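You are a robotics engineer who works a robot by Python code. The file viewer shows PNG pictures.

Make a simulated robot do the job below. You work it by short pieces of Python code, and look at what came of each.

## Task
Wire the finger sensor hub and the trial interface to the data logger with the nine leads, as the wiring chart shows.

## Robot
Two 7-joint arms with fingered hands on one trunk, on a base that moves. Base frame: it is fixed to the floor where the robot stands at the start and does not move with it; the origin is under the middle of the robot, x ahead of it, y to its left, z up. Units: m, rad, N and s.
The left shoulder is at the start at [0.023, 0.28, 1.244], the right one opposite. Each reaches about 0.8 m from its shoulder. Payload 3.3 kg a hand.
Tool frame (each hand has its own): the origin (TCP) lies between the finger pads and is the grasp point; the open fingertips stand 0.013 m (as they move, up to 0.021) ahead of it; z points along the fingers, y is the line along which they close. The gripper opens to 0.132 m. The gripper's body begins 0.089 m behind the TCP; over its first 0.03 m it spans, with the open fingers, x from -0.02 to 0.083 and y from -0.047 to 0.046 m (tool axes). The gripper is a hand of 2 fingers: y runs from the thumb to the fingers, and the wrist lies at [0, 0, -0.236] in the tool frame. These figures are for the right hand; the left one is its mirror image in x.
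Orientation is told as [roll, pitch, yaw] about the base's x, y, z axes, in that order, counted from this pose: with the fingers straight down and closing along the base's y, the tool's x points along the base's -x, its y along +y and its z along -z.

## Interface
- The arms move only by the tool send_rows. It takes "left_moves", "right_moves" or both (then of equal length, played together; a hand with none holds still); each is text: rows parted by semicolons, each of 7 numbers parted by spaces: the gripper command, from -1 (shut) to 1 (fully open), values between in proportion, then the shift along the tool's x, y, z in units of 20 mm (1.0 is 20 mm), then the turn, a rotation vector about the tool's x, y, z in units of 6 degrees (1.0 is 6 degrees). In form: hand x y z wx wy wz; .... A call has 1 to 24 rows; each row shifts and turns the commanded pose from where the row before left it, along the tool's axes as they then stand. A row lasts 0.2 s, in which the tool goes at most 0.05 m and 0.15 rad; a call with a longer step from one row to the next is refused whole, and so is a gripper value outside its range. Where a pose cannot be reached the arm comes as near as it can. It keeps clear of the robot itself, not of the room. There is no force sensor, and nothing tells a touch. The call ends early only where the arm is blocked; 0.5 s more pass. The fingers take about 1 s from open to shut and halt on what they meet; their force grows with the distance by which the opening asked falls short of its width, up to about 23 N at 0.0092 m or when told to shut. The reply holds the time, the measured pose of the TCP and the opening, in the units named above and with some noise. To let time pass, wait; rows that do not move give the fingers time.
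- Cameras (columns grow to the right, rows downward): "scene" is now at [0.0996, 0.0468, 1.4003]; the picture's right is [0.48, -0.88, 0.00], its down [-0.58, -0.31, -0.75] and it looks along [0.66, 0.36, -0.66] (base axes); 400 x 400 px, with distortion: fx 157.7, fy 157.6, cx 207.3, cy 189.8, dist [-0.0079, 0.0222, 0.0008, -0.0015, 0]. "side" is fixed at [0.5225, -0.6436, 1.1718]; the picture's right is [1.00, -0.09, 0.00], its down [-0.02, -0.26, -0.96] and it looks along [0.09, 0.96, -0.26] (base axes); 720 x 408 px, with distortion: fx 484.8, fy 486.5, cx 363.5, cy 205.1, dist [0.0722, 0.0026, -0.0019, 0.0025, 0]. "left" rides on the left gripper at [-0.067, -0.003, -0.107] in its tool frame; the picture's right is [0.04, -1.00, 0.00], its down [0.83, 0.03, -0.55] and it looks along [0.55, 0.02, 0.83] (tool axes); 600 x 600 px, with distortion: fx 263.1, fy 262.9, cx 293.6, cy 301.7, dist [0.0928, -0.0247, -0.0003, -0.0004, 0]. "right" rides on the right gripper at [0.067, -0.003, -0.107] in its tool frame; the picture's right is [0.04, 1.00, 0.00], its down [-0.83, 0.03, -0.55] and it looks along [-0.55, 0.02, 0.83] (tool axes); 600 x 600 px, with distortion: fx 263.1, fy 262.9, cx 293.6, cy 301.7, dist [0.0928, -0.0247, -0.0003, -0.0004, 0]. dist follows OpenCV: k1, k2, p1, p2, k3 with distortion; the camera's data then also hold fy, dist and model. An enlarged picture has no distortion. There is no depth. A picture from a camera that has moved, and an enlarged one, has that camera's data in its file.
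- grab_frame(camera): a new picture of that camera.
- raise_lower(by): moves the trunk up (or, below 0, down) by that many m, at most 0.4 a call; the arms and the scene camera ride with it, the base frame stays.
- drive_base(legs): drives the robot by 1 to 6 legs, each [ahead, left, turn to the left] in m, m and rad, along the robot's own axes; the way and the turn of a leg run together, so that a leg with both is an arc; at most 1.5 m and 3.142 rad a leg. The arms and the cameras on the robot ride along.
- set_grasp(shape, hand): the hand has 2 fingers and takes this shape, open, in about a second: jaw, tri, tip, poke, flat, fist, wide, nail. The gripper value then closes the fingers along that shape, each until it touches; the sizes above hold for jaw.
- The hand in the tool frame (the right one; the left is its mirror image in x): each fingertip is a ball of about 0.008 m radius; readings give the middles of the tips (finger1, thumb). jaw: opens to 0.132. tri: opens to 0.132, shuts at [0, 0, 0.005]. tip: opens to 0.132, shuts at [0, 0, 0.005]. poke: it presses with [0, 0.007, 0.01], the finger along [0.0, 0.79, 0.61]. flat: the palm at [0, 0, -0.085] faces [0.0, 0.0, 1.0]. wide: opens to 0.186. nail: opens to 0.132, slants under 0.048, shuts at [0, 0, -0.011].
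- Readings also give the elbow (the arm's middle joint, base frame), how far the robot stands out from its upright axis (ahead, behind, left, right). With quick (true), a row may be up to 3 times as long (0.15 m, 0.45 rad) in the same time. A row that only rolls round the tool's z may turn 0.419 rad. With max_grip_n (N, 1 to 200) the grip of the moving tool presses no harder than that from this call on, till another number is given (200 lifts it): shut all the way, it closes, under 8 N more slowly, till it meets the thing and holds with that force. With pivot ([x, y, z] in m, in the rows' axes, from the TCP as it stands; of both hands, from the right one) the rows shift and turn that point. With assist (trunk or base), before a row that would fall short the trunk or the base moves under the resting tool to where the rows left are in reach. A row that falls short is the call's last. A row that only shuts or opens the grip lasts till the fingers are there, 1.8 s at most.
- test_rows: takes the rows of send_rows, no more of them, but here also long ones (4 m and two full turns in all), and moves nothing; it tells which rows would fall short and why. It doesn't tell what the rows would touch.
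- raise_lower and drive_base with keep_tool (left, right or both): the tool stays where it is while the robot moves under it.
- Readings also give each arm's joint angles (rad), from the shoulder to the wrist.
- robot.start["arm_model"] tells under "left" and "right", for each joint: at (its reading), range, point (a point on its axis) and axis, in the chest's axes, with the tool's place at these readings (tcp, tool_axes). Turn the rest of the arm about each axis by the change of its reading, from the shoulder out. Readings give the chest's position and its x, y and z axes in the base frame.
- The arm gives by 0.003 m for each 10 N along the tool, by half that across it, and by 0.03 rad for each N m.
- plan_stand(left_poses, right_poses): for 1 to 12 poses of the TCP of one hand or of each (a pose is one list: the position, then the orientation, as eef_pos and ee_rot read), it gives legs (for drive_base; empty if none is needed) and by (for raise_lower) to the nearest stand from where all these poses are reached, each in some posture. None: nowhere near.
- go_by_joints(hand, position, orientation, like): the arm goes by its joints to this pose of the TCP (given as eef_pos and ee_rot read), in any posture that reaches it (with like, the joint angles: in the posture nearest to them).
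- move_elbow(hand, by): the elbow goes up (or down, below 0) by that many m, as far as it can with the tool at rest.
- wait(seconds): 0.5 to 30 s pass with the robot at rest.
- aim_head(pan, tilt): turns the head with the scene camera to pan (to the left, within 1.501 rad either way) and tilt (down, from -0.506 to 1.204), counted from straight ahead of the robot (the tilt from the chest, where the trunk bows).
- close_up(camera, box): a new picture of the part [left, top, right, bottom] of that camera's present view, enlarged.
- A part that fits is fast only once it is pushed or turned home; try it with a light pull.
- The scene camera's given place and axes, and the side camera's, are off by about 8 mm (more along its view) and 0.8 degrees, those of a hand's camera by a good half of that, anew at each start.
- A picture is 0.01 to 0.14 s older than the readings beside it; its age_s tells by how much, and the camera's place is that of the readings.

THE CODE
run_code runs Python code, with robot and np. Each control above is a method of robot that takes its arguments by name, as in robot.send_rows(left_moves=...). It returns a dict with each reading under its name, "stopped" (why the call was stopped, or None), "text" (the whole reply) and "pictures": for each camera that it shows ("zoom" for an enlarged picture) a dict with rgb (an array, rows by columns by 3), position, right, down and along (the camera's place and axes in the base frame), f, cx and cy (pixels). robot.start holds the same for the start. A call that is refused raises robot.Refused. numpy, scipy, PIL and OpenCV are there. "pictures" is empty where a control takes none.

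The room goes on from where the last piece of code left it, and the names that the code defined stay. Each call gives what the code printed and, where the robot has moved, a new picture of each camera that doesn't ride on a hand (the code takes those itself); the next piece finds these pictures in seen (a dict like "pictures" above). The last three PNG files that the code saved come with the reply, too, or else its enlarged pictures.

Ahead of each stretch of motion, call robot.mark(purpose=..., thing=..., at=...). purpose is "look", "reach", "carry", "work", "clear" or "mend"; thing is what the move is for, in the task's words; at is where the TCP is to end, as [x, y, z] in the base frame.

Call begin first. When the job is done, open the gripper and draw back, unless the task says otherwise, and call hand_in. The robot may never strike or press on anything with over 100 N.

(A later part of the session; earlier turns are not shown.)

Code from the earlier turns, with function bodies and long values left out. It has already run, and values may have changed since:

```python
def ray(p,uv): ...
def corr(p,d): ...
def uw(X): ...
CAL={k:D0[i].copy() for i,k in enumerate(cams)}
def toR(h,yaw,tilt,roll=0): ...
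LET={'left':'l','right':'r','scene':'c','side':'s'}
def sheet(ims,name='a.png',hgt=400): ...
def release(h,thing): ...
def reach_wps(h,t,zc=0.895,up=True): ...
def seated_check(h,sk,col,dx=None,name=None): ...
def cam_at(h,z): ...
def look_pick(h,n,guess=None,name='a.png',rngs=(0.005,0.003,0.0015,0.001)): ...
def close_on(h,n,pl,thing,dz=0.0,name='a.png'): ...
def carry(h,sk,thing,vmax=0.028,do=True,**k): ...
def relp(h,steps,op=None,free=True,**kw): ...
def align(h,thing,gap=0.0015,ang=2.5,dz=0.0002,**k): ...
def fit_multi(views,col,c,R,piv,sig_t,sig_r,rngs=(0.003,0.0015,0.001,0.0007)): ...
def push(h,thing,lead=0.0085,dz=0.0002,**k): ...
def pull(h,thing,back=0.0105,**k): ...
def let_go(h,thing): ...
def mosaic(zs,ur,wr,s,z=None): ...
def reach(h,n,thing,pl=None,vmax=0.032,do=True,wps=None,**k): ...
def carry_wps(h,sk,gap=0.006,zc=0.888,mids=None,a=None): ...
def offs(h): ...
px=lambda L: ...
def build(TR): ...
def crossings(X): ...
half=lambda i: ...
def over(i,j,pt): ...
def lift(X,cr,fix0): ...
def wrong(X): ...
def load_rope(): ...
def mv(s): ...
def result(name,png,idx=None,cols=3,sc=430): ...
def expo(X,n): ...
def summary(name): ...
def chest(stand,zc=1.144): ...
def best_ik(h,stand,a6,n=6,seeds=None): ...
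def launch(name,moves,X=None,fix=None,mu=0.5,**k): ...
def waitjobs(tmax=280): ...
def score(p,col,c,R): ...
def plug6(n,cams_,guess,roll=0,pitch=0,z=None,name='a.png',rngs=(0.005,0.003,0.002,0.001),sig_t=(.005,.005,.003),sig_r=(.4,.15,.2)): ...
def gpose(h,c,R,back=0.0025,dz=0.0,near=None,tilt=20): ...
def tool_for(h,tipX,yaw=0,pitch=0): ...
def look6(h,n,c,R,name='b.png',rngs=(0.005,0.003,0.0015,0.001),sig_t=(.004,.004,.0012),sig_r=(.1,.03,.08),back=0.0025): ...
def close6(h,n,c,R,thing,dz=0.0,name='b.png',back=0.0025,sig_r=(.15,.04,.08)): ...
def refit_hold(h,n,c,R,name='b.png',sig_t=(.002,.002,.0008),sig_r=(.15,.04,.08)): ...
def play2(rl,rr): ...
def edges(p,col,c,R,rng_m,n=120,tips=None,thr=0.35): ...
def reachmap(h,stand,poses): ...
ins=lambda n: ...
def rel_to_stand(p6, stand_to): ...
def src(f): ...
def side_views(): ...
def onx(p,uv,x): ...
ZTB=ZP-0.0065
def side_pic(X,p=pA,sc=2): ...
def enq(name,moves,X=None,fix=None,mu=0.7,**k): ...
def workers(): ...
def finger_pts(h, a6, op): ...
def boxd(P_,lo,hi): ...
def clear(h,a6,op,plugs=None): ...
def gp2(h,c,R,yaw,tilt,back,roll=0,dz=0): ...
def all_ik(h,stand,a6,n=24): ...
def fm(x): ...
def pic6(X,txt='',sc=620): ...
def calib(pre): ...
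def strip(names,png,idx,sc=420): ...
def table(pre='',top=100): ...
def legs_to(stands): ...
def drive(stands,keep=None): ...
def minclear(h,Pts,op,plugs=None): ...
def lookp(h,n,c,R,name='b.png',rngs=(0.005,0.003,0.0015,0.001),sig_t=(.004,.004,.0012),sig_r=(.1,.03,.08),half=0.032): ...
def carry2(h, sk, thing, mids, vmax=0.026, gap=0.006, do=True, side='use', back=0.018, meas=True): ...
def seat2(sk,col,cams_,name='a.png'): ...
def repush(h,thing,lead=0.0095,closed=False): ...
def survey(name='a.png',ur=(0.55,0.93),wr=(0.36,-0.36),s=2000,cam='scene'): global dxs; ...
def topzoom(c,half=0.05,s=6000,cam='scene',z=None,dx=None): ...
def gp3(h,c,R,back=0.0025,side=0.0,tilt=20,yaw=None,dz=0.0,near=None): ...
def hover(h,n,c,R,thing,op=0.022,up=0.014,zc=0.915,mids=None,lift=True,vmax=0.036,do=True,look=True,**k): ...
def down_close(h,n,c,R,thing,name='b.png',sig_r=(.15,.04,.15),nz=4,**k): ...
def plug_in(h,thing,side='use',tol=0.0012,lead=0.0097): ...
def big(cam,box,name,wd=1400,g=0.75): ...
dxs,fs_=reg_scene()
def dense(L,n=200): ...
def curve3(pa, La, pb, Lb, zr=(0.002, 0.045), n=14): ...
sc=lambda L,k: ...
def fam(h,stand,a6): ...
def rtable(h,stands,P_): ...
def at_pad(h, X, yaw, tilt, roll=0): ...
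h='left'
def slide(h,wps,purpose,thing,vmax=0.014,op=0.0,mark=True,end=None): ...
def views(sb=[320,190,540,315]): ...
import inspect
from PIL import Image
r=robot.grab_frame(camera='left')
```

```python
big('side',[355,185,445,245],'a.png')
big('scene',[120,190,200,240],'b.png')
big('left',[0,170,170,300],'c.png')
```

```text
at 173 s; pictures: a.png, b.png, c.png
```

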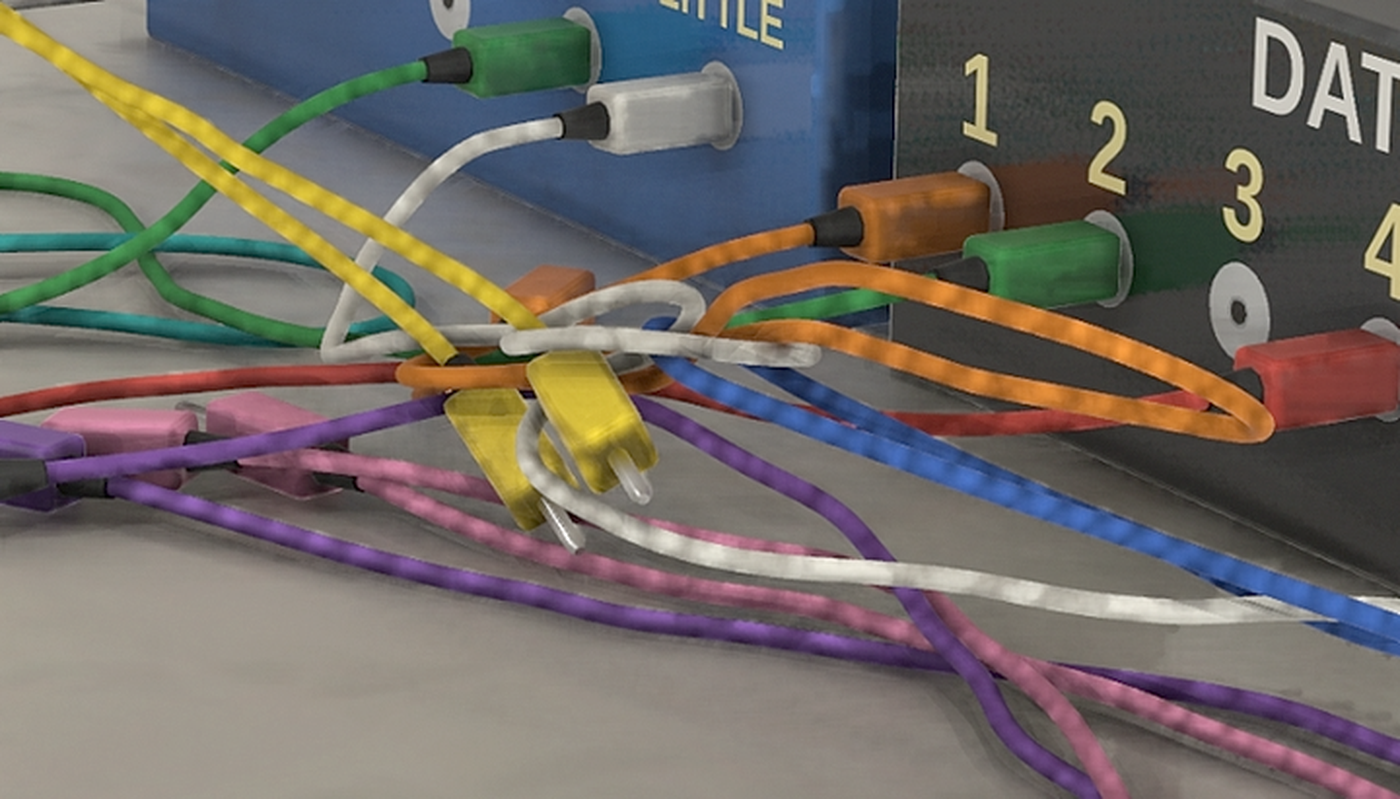

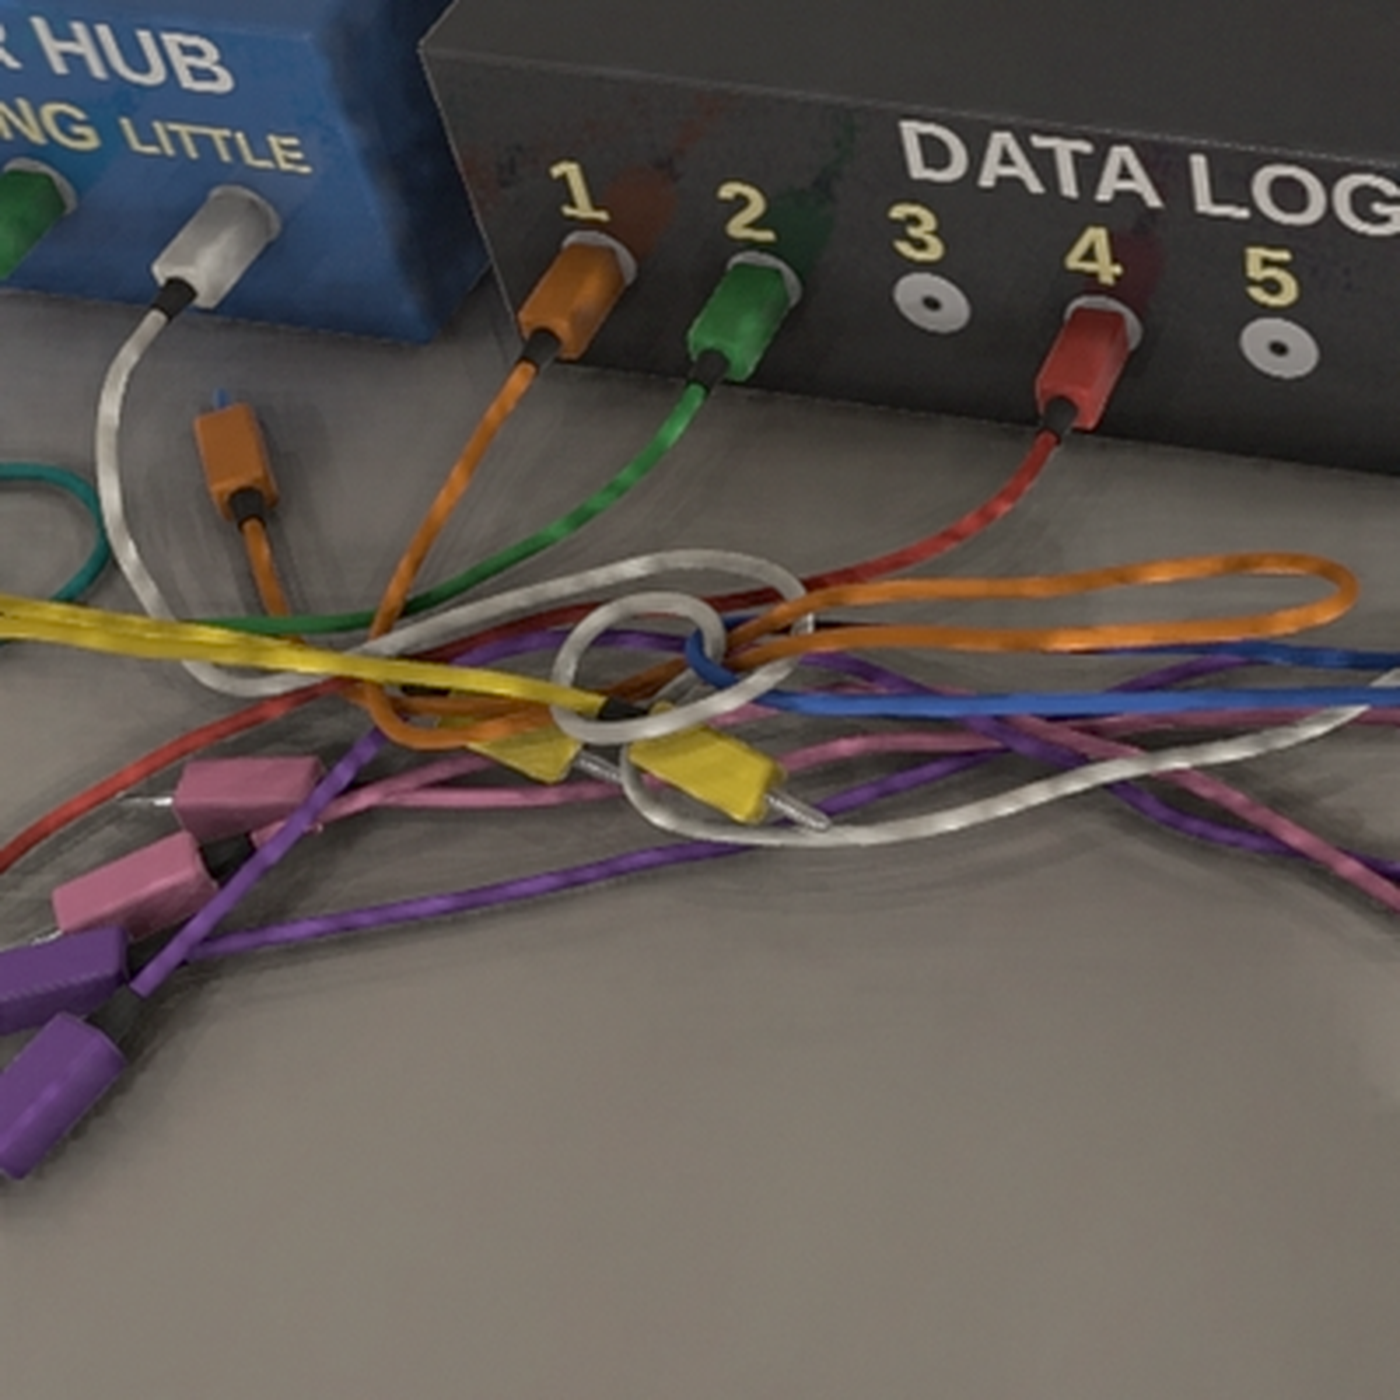

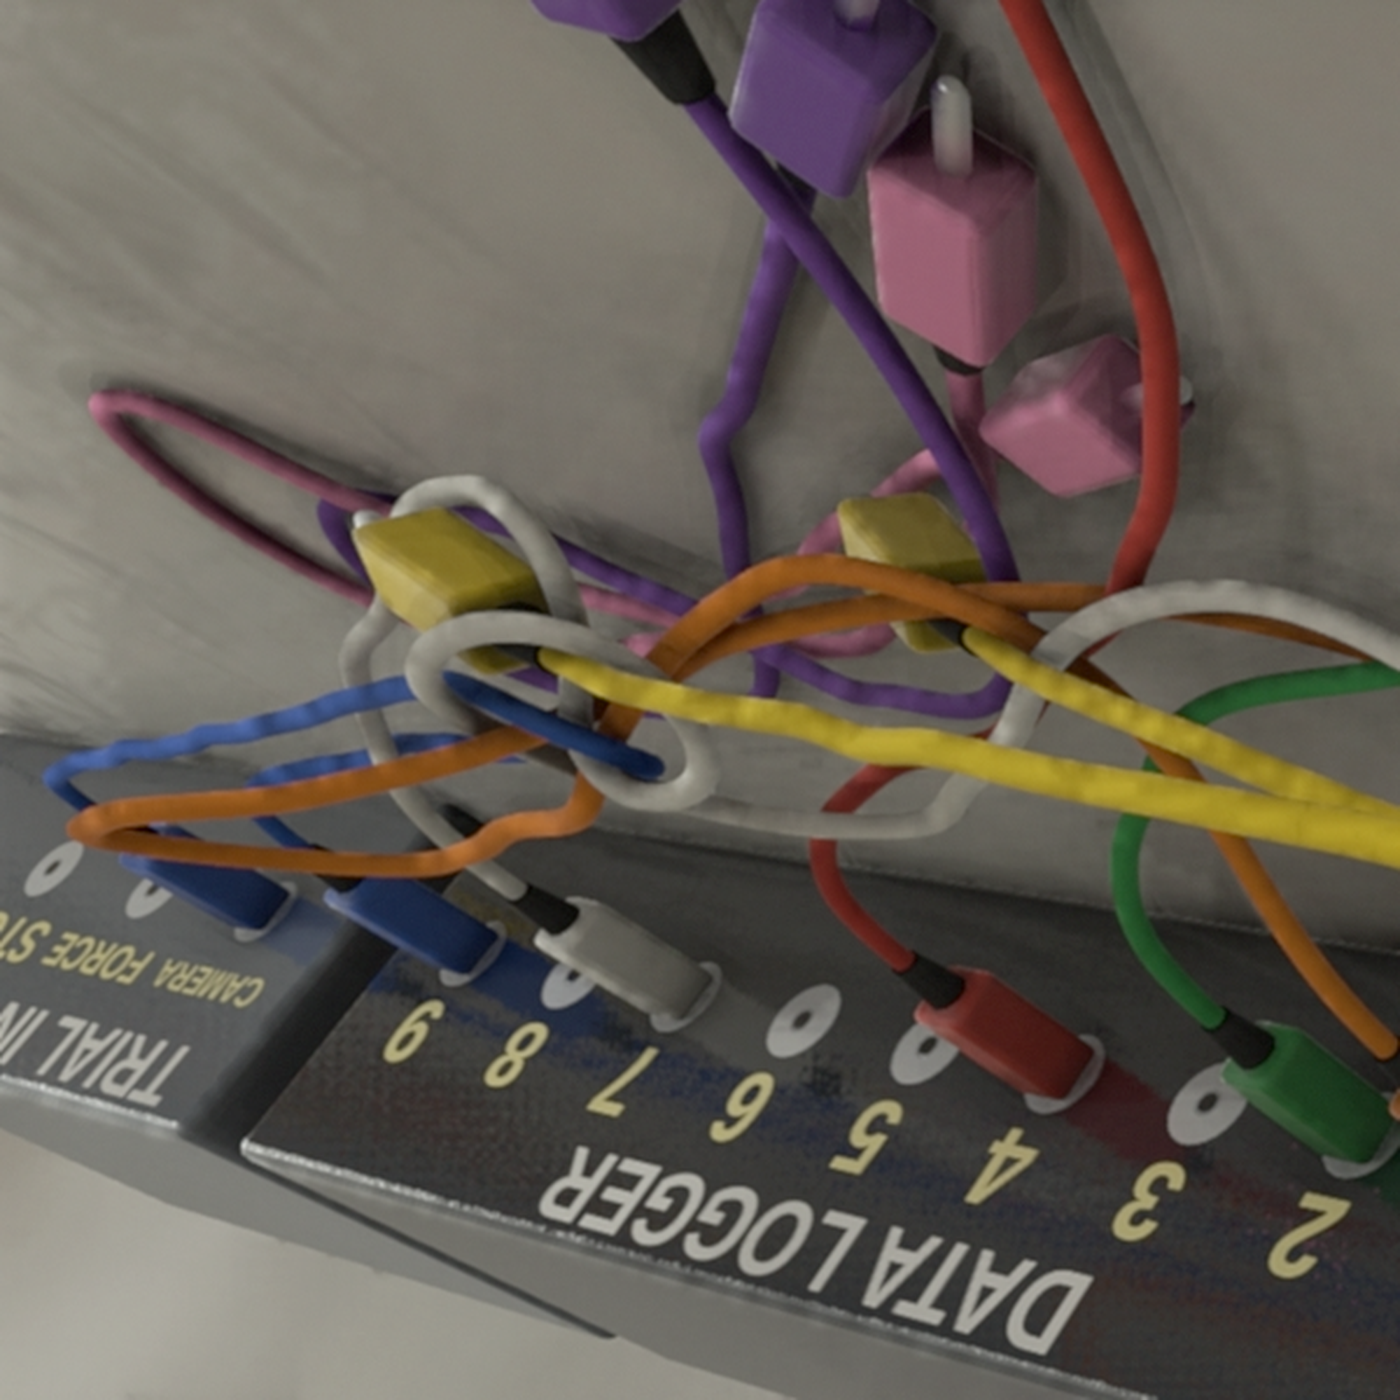

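```python
import sys,io
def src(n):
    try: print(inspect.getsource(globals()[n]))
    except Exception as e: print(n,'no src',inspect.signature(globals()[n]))
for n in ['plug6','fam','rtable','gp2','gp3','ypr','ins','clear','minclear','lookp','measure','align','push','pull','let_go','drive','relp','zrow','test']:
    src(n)
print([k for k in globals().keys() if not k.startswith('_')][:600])
```

```text
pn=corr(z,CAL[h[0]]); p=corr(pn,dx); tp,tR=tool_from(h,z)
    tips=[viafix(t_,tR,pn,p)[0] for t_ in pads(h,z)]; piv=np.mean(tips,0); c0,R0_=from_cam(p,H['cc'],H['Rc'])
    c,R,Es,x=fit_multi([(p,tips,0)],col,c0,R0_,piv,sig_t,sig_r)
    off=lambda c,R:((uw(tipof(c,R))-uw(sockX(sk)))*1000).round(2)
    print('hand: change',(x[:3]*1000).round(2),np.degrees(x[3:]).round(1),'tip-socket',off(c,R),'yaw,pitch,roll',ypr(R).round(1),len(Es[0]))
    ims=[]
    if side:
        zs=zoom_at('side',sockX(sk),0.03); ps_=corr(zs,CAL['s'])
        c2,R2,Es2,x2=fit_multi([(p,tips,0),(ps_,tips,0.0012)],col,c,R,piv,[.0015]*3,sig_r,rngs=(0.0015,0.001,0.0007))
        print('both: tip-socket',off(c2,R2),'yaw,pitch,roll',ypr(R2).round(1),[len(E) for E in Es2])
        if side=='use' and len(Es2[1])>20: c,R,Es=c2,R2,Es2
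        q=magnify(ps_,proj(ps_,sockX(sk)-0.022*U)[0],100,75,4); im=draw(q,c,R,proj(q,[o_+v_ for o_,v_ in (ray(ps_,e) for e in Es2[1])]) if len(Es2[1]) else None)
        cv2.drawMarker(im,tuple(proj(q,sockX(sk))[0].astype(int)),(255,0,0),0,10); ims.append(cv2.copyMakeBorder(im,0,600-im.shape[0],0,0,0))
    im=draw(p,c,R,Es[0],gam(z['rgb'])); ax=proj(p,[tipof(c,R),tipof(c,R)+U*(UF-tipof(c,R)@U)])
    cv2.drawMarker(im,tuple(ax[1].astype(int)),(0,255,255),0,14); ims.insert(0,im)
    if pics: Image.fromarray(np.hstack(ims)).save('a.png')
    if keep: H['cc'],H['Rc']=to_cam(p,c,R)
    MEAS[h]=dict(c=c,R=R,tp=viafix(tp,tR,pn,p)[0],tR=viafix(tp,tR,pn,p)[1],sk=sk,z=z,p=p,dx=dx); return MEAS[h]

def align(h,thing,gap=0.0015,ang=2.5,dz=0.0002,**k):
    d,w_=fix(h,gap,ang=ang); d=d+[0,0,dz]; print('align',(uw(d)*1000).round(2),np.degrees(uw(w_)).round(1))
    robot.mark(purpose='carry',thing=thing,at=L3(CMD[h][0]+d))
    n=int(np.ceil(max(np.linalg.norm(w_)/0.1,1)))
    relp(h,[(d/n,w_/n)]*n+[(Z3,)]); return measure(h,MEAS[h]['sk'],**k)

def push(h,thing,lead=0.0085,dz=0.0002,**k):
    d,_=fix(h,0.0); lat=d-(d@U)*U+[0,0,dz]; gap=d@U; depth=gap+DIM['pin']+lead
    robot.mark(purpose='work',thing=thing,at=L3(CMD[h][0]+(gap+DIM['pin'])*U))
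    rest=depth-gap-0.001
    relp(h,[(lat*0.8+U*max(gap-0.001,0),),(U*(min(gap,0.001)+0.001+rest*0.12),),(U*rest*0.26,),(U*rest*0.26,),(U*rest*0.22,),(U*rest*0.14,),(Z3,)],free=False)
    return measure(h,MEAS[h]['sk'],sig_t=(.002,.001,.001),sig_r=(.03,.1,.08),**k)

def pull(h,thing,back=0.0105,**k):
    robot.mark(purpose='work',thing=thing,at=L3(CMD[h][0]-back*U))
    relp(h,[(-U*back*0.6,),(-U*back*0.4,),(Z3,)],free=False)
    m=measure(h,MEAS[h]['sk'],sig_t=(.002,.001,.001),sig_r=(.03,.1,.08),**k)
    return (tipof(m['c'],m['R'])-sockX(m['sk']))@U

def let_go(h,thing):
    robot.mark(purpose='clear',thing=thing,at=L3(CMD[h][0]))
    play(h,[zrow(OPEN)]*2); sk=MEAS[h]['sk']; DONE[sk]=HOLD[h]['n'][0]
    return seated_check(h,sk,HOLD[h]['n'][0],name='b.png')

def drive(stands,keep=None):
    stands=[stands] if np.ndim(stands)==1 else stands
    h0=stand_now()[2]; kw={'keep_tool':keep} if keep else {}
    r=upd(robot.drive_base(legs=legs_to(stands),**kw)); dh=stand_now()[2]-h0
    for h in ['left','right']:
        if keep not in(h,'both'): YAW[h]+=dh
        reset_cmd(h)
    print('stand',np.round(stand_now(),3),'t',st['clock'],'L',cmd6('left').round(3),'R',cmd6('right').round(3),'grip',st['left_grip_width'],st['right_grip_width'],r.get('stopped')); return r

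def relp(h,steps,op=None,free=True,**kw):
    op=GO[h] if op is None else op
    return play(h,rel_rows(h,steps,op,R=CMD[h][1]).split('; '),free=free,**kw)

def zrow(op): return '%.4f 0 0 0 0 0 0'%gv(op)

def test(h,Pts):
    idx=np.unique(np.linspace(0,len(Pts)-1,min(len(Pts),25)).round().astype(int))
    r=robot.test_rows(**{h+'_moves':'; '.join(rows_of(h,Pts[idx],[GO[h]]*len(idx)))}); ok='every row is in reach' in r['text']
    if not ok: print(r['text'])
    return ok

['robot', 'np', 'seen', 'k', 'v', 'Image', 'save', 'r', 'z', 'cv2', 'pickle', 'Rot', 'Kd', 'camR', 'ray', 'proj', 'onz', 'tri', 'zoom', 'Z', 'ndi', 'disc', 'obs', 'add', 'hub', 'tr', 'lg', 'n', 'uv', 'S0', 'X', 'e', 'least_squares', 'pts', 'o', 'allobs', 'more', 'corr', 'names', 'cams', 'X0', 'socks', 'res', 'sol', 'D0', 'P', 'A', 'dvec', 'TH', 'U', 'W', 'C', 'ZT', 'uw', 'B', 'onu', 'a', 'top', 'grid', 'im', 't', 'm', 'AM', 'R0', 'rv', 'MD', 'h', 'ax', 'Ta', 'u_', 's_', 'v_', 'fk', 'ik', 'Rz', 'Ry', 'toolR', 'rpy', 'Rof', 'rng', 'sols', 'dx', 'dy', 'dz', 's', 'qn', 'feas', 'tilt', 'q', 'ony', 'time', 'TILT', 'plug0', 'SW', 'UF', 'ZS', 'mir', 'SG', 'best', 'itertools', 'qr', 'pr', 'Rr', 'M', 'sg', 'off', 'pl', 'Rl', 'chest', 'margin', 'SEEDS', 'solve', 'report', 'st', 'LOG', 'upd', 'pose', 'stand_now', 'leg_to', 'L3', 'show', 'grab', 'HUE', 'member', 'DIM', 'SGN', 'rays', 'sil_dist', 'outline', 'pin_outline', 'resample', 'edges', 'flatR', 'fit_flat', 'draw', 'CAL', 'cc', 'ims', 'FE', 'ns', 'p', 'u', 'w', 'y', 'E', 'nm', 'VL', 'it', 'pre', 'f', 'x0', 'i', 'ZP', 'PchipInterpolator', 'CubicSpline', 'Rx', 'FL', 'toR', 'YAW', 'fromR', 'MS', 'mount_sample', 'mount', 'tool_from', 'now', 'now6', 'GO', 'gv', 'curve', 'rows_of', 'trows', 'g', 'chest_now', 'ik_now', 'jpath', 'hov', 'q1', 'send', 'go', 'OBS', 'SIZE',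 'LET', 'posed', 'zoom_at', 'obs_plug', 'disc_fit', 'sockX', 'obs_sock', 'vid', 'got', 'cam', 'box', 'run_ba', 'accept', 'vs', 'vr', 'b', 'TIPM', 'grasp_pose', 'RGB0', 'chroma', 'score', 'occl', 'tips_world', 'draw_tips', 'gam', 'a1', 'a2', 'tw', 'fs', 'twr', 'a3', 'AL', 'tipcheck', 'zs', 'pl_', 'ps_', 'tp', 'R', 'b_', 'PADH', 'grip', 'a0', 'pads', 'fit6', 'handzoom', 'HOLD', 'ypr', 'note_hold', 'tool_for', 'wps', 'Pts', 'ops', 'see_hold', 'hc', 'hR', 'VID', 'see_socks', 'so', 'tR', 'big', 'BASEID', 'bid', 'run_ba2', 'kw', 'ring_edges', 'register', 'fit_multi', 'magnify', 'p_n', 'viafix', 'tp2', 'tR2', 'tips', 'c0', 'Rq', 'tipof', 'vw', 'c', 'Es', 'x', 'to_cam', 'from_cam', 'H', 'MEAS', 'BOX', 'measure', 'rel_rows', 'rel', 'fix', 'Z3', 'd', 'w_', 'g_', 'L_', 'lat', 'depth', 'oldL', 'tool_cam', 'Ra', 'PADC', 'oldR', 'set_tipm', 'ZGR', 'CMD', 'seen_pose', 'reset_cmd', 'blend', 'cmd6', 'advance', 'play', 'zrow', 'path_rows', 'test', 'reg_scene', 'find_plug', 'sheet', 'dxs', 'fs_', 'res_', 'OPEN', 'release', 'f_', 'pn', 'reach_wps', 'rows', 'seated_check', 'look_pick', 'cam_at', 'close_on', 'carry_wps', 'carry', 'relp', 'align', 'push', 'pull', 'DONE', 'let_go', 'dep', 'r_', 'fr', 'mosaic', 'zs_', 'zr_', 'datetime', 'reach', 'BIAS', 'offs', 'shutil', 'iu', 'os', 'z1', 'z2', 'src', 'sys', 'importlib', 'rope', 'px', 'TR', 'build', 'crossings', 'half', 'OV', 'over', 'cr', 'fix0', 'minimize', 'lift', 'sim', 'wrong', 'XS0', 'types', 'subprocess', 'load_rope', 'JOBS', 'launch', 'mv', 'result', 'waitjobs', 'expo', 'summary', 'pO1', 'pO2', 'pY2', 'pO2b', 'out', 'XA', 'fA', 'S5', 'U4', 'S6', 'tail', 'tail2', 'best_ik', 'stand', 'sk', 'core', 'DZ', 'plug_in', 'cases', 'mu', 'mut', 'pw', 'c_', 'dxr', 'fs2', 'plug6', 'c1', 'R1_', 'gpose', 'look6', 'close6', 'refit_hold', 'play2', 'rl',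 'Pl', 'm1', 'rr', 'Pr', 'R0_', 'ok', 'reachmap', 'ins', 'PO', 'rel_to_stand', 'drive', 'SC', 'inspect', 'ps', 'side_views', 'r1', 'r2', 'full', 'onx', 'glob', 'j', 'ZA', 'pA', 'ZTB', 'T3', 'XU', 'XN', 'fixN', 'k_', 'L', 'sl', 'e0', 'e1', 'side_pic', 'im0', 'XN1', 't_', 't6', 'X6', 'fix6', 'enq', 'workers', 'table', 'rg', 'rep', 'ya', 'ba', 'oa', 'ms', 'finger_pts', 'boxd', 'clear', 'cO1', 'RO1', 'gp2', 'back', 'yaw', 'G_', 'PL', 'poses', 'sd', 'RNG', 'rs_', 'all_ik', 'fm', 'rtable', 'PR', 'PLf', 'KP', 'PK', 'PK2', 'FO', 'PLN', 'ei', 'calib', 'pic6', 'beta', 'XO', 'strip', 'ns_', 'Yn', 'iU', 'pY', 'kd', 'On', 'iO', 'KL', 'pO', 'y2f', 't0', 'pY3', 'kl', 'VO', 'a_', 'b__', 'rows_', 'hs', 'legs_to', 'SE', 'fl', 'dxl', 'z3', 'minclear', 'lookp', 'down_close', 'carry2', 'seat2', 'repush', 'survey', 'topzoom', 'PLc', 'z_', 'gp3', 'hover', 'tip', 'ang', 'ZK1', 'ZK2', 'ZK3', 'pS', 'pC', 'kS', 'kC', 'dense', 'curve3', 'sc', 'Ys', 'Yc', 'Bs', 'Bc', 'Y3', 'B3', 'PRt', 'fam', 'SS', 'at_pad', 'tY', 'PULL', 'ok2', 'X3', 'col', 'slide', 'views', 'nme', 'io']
at 173 s; pictures: none, as the robot has not moved
```

```python
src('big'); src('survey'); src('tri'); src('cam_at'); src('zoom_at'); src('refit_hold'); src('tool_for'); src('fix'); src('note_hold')
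def pic3(cam,box,wd=1400):
    z=robot.close_up(camera=cam,box=box)['pictures']['zoom']; p=corr(z,CAL[LET[cam]])
    if cam=='scene': p=corr(p,dxs)
    return p,z['rgb'].shape[1]/wd
pS,kS=pic3('side',[355,185,445,245]); pC,kC=pic3('scene',[120,190,200,240])
print(pS['rgb'].shape,pC['rgb'].shape)
def t2(a,b):
    o1,v1=ray(pS,np.array(a)*kS); o2,v2=ray(pC,np.array(b)*kC)
    A_=np.array([v1,-v2]).T; s_=np.linalg.lstsq(A_,o2-o1,rcond=None)[0]; X1=o1+v1*s_[0]; X2=o2+v2*s_[1]
    X=(X1+X2)/2; return np.r_[uw(X)[:2],X[2]-ZTB,np.linalg.norm(X1-X2)]
for nm,a,b in [('Y2 tip',(645,497),(826,825)),('Y2 front',(620,455),(768,792)),('Y1 tip',(577,545),(625,778)),('Y1 front',(552,505),(577,757)),('ring left',(505,342),(580,730)),('O tip',(1270,428),(1352,585))]:
    print(nm,t2(a,b).round(4))
```

```text
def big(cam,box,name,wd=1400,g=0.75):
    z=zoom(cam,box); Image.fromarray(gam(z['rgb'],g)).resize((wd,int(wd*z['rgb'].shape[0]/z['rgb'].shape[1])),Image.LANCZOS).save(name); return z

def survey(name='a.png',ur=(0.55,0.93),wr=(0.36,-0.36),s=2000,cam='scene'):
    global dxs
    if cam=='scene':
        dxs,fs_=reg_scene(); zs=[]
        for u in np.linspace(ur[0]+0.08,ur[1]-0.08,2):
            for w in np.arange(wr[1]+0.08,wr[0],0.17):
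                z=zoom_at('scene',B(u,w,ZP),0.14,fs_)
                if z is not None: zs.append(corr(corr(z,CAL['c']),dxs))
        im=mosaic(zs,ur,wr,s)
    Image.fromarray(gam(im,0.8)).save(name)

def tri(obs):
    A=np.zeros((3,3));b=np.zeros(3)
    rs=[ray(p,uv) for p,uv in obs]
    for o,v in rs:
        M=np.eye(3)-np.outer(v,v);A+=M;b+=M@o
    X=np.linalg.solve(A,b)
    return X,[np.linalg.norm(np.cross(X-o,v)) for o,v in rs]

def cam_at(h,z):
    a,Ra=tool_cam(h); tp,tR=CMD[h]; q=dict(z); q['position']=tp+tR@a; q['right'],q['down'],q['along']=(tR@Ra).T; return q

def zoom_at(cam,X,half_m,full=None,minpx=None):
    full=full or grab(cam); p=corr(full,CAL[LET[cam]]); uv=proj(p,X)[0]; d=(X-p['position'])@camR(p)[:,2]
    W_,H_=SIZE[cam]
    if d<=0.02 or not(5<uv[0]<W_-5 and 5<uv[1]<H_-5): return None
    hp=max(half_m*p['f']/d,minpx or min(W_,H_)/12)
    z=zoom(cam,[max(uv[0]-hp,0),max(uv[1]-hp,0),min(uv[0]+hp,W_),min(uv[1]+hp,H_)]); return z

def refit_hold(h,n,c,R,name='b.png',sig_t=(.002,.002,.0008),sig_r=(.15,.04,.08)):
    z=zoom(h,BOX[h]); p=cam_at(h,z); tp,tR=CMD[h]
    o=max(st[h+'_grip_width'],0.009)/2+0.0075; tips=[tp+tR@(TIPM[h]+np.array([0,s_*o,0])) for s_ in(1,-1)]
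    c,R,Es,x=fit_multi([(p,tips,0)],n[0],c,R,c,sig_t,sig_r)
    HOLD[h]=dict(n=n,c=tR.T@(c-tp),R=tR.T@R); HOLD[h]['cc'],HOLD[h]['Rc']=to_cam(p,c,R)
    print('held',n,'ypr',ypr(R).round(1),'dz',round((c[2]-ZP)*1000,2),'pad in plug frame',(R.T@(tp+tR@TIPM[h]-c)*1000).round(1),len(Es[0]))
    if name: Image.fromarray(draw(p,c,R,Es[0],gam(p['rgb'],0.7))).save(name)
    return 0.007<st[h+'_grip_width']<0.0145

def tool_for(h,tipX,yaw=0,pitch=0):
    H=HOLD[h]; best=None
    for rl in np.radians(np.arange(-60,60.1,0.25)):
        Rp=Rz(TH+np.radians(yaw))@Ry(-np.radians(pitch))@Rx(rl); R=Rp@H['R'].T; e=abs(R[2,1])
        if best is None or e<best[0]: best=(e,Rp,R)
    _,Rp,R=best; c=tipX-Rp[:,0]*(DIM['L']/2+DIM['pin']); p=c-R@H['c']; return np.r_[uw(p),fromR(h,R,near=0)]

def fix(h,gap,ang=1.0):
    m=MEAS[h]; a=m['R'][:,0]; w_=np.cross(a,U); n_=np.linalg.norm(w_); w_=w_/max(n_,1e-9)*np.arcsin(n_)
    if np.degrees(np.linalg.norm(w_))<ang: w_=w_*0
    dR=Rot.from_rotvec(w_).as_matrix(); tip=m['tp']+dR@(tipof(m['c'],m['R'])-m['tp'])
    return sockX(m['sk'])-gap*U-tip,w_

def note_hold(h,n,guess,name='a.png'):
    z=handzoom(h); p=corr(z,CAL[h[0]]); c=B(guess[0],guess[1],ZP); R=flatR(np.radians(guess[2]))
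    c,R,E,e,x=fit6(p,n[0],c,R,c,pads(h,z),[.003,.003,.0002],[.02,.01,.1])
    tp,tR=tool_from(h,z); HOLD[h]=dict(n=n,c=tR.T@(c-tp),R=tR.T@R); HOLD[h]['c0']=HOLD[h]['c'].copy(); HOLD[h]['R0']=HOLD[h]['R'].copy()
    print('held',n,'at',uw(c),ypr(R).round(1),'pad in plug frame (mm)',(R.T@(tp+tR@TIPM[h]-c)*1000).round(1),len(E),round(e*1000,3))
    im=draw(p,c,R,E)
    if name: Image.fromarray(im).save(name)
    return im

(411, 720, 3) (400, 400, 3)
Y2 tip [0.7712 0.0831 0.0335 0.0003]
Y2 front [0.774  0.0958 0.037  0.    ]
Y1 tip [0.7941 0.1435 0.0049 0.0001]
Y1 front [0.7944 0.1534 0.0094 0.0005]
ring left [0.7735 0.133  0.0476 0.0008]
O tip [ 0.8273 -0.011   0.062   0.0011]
at 173 s; pictures: 1339_zoom.png, 1340_zoom.png
```

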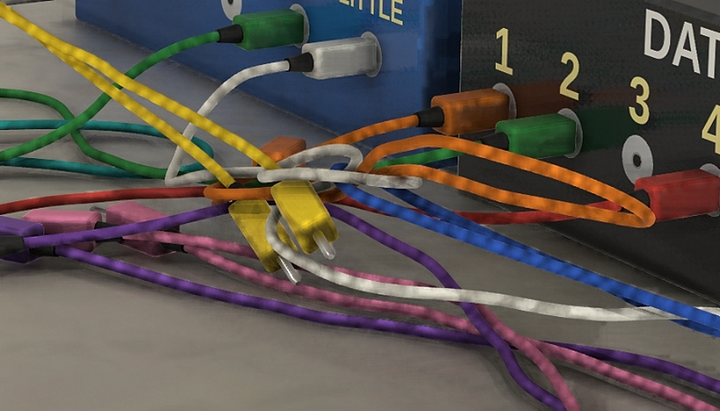

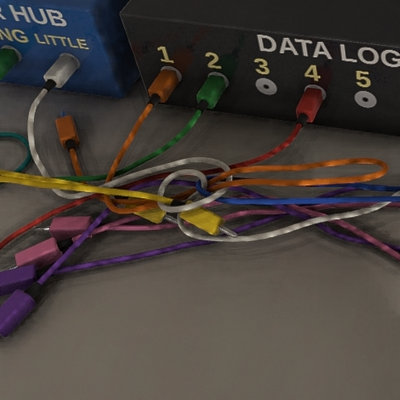

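```python
cY2,RY2=plug6('Y2',[('side',None),('scene',dxs),('left',None)],(0.777,0.109,-102),pitch=-15,roll=0,z=ZTB+0.041,name='a.png',sig_r=(.6,.15,.2))
cY1,RY1=plug6('Y1',[('side',None),('scene',dxs),('left',None)],(0.795,0.166,-92),pitch=-25,roll=0,z=ZTB+0.016,name='b.png',sig_r=(.6,.15,.2))
P_={'y2 v':[0.777,0.106,0.868,-102,5,0],'y2r+':[0.777,0.106,0.868,-102,5,30],'y2r-':[0.777,0.106,0.868,-102,5,-30],'y2++':[0.777,0.106,0.868,-102,5,55],'y2--':[0.777,0.106,0.868,-102,5,-55],'6':ins('6')}
SS_=[(0.35,-0.136,-17),(0.35,0.0,0),(0.35,0.15,5),(0.35,0.25,5),(0.35,0.25,-15),(0.35,0.28,-30)]
rtable('right',SS_,P_); rtable('left',SS_,P_)
for rl_ in (30,-30): print(rl_,uw(toR('right',-102,5,rl_)[:,2]).round(2))
```

```text
Y2 [0.7759 0.1074 0.865 ] dz 33.4 ypr [-100.6  -17.6   26.6] [128, 131, 122]
Y1 [0.7942 0.1656 0.8403] dz 8.7 ypr [-91.5 -27.  -54.4] [87, 82, 99]
right                  y2  y2r y2r y2+ y2- 6  
(0.35, -0.136, -17.0)   .   .   .   .   .   . 
(0.35, 0.0, 0.0)        .   .   .   .   .   . 
(0.35, 0.15, 5.0)       .   .   .   .   .  28 
(0.35, 0.25, 5.0)       .   .   .   .   .  28 
(0.35, 0.25, -15.0)     .   .   .  22   .   4 
(0.35, 0.28, -30.0)     .  -13   .  18   .   . 
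left                   y2  y2r y2r y2+ y2- 6  
(0.35, -0.136, -17.0)  13   .   7   .   .  24 
(0.35, 0.0, 0.0)       32  34   .   9   .   . 
(0.35, 0.15, 5.0)       .  -2   .  -10   .   . 
(0.35, 0.25, 5.0)       .   .   .  -12   .   . 
(0.35, 0.25, -15.0)     .  -4   .   .   .   . 
(0.35, 0.28, -30.0)    19  10   .   .   .   . 
30 [ 0.47 -0.18 -0.86]
-30 [-0.5   0.03 -0.86]
at 173 s; pictures: a.png, b.png
```

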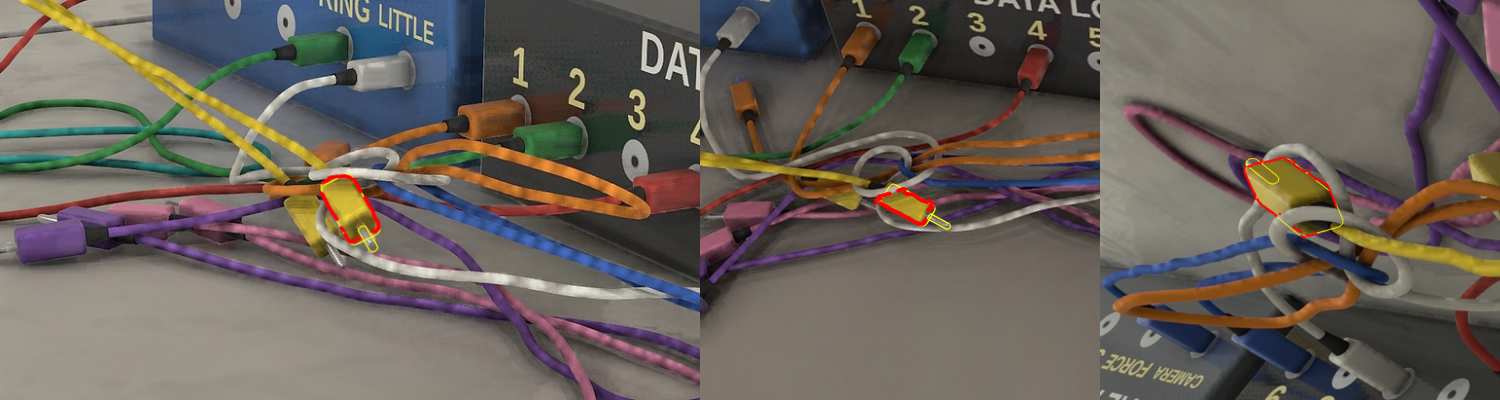

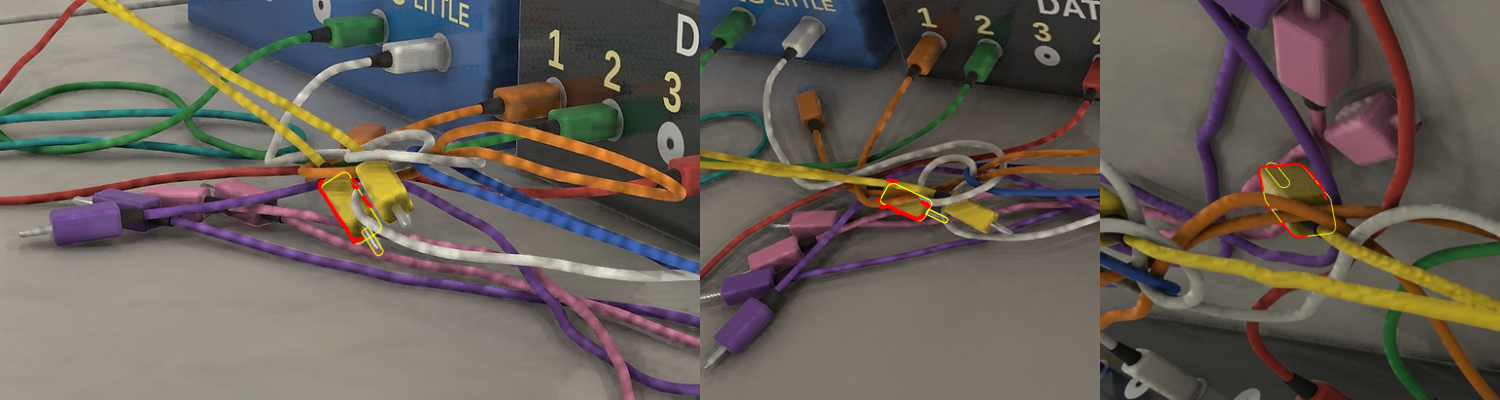

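```python
h='left'
ok=slide(h,[[0.733,0.462,0.885,-3,28,-22],[0.738,0.448,0.845,-3,26,-20]],'carry','yellow lead',vmax=0.016)
views([330,180,480,265])
```

```text
left 7 rows t 175.1 cmd [  0.7383   0.4485   0.845   -2.9755  26.1166 -20.0583] seen-cmd [ 0.9  1.7 -0.1] grip 0.0 q [1.421, 1.972, -1.676, 1.295, -1.011, 0.649, -0.382]
scene reg 10 [-0.7  0.3 -0.2 -0.9 -0.8  0.5]
at 175 s; pictures: scene, side, a.png, b.png, c.png
```

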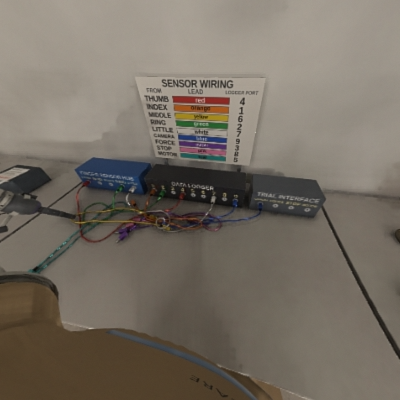

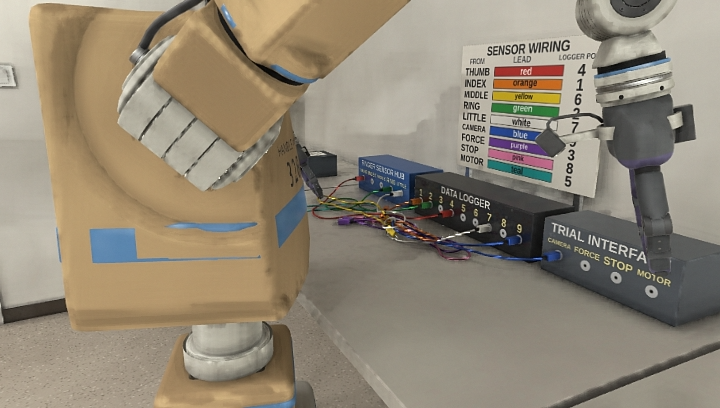

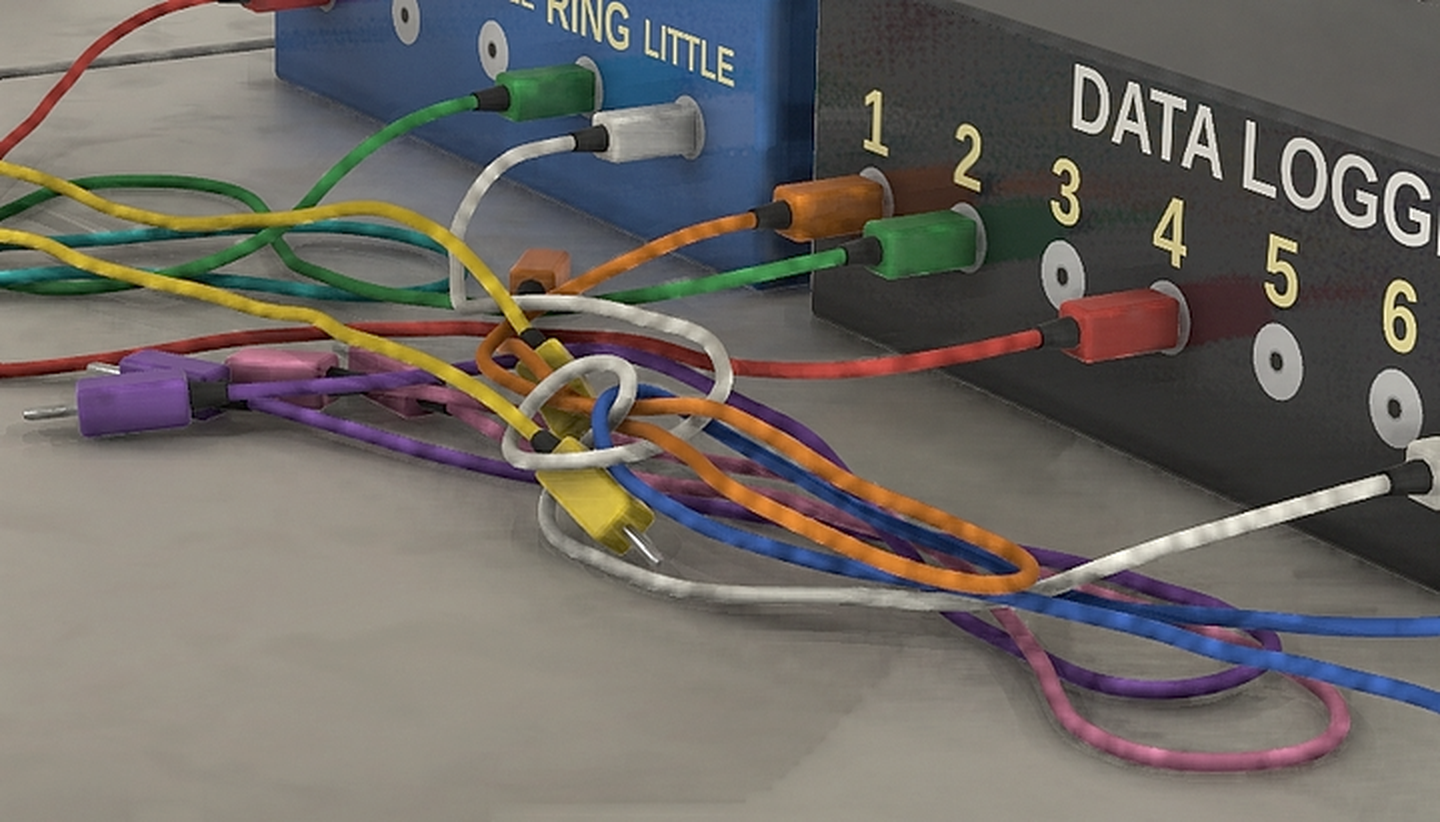

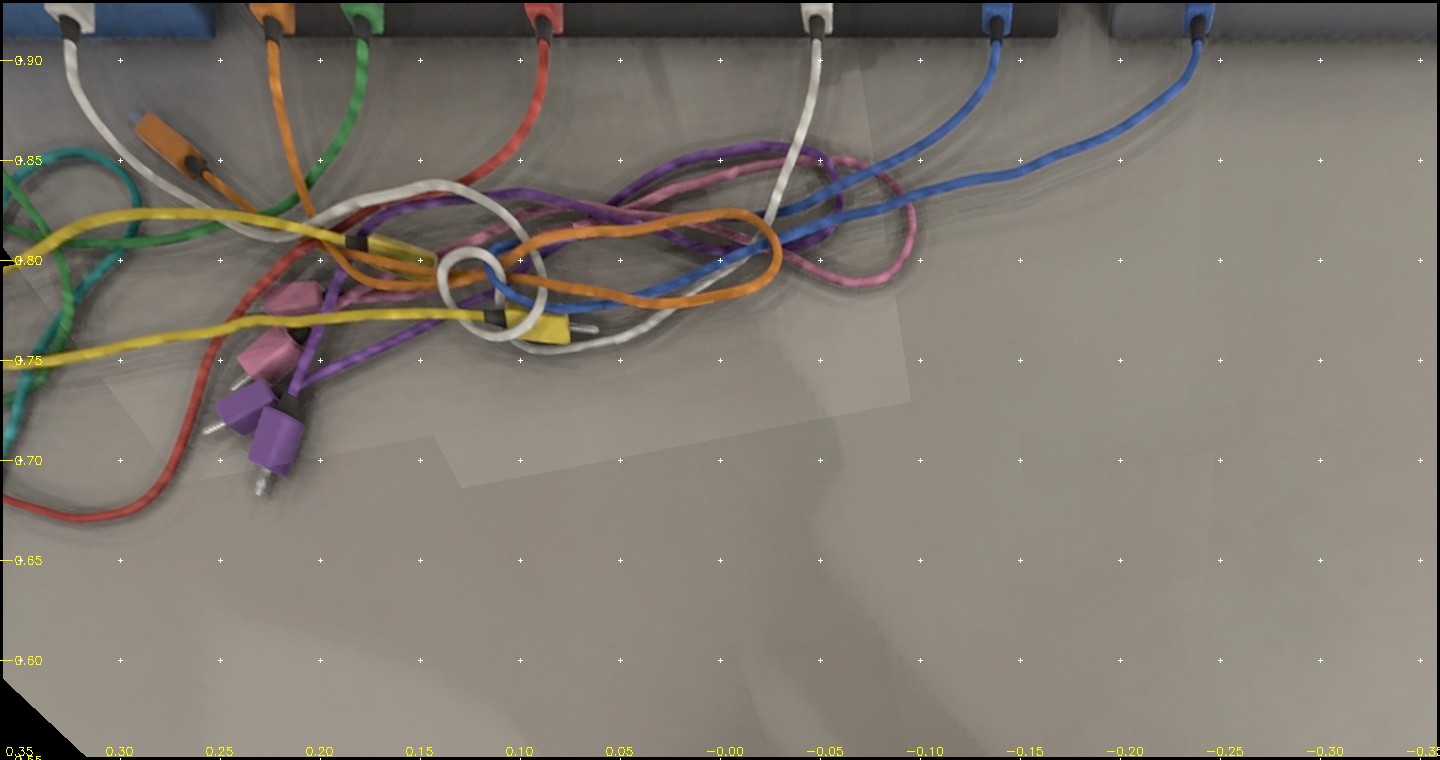

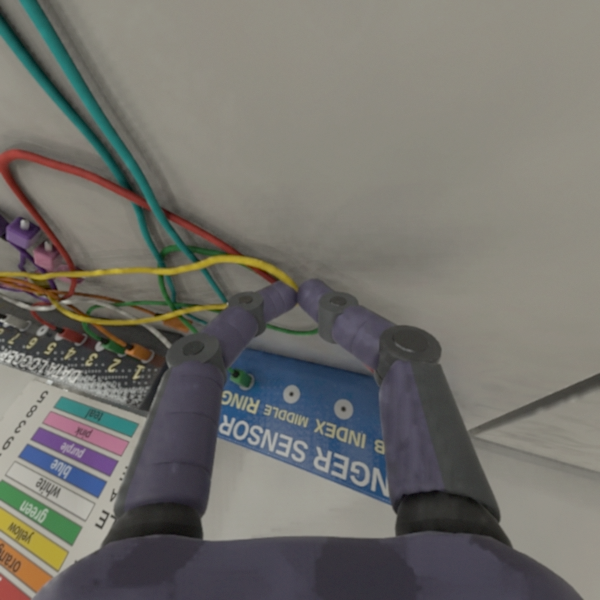

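```python
def pic3(cam,box,name,wd=1400,g=0.75):
    z=big(cam,box,name,wd,g); p=corr(z,CAL[LET[cam]])
    if cam=='scene': p=corr(p,dxs)
    return p,z['rgb'].shape[1]/wd
pS,kS=pic3('side',[365,205,425,247],'a.png'); pC,kC=pic3('scene',[132,200,182,236],'b.png')
cY2,RY2=plug6('Y2',[('side',None),('scene',dxs)],(0.76,0.09,-98),pitch=-22,roll=25,z=ZTB+0.016,name='c.png',sig_r=(.6,.15,.2))
cY1,RY1=plug6('Y1',[('side',None),('scene',dxs)],(0.795,0.155,-100),pitch=-33,roll=-50,z=ZTB+0.018,name=None,sig_r=(.6,.15,.2))
```

```text
Y2 [0.7631 0.0872 0.8375] dz 6.0 ypr [-84.6 -19.4  46.1] [121, 120]
Y1 [0.7927 0.1517 0.8403] dz 8.7 ypr [-94.4 -23.7 -70. ] [88, 120]
at 175 s; pictures: a.png, b.png, c.png
```

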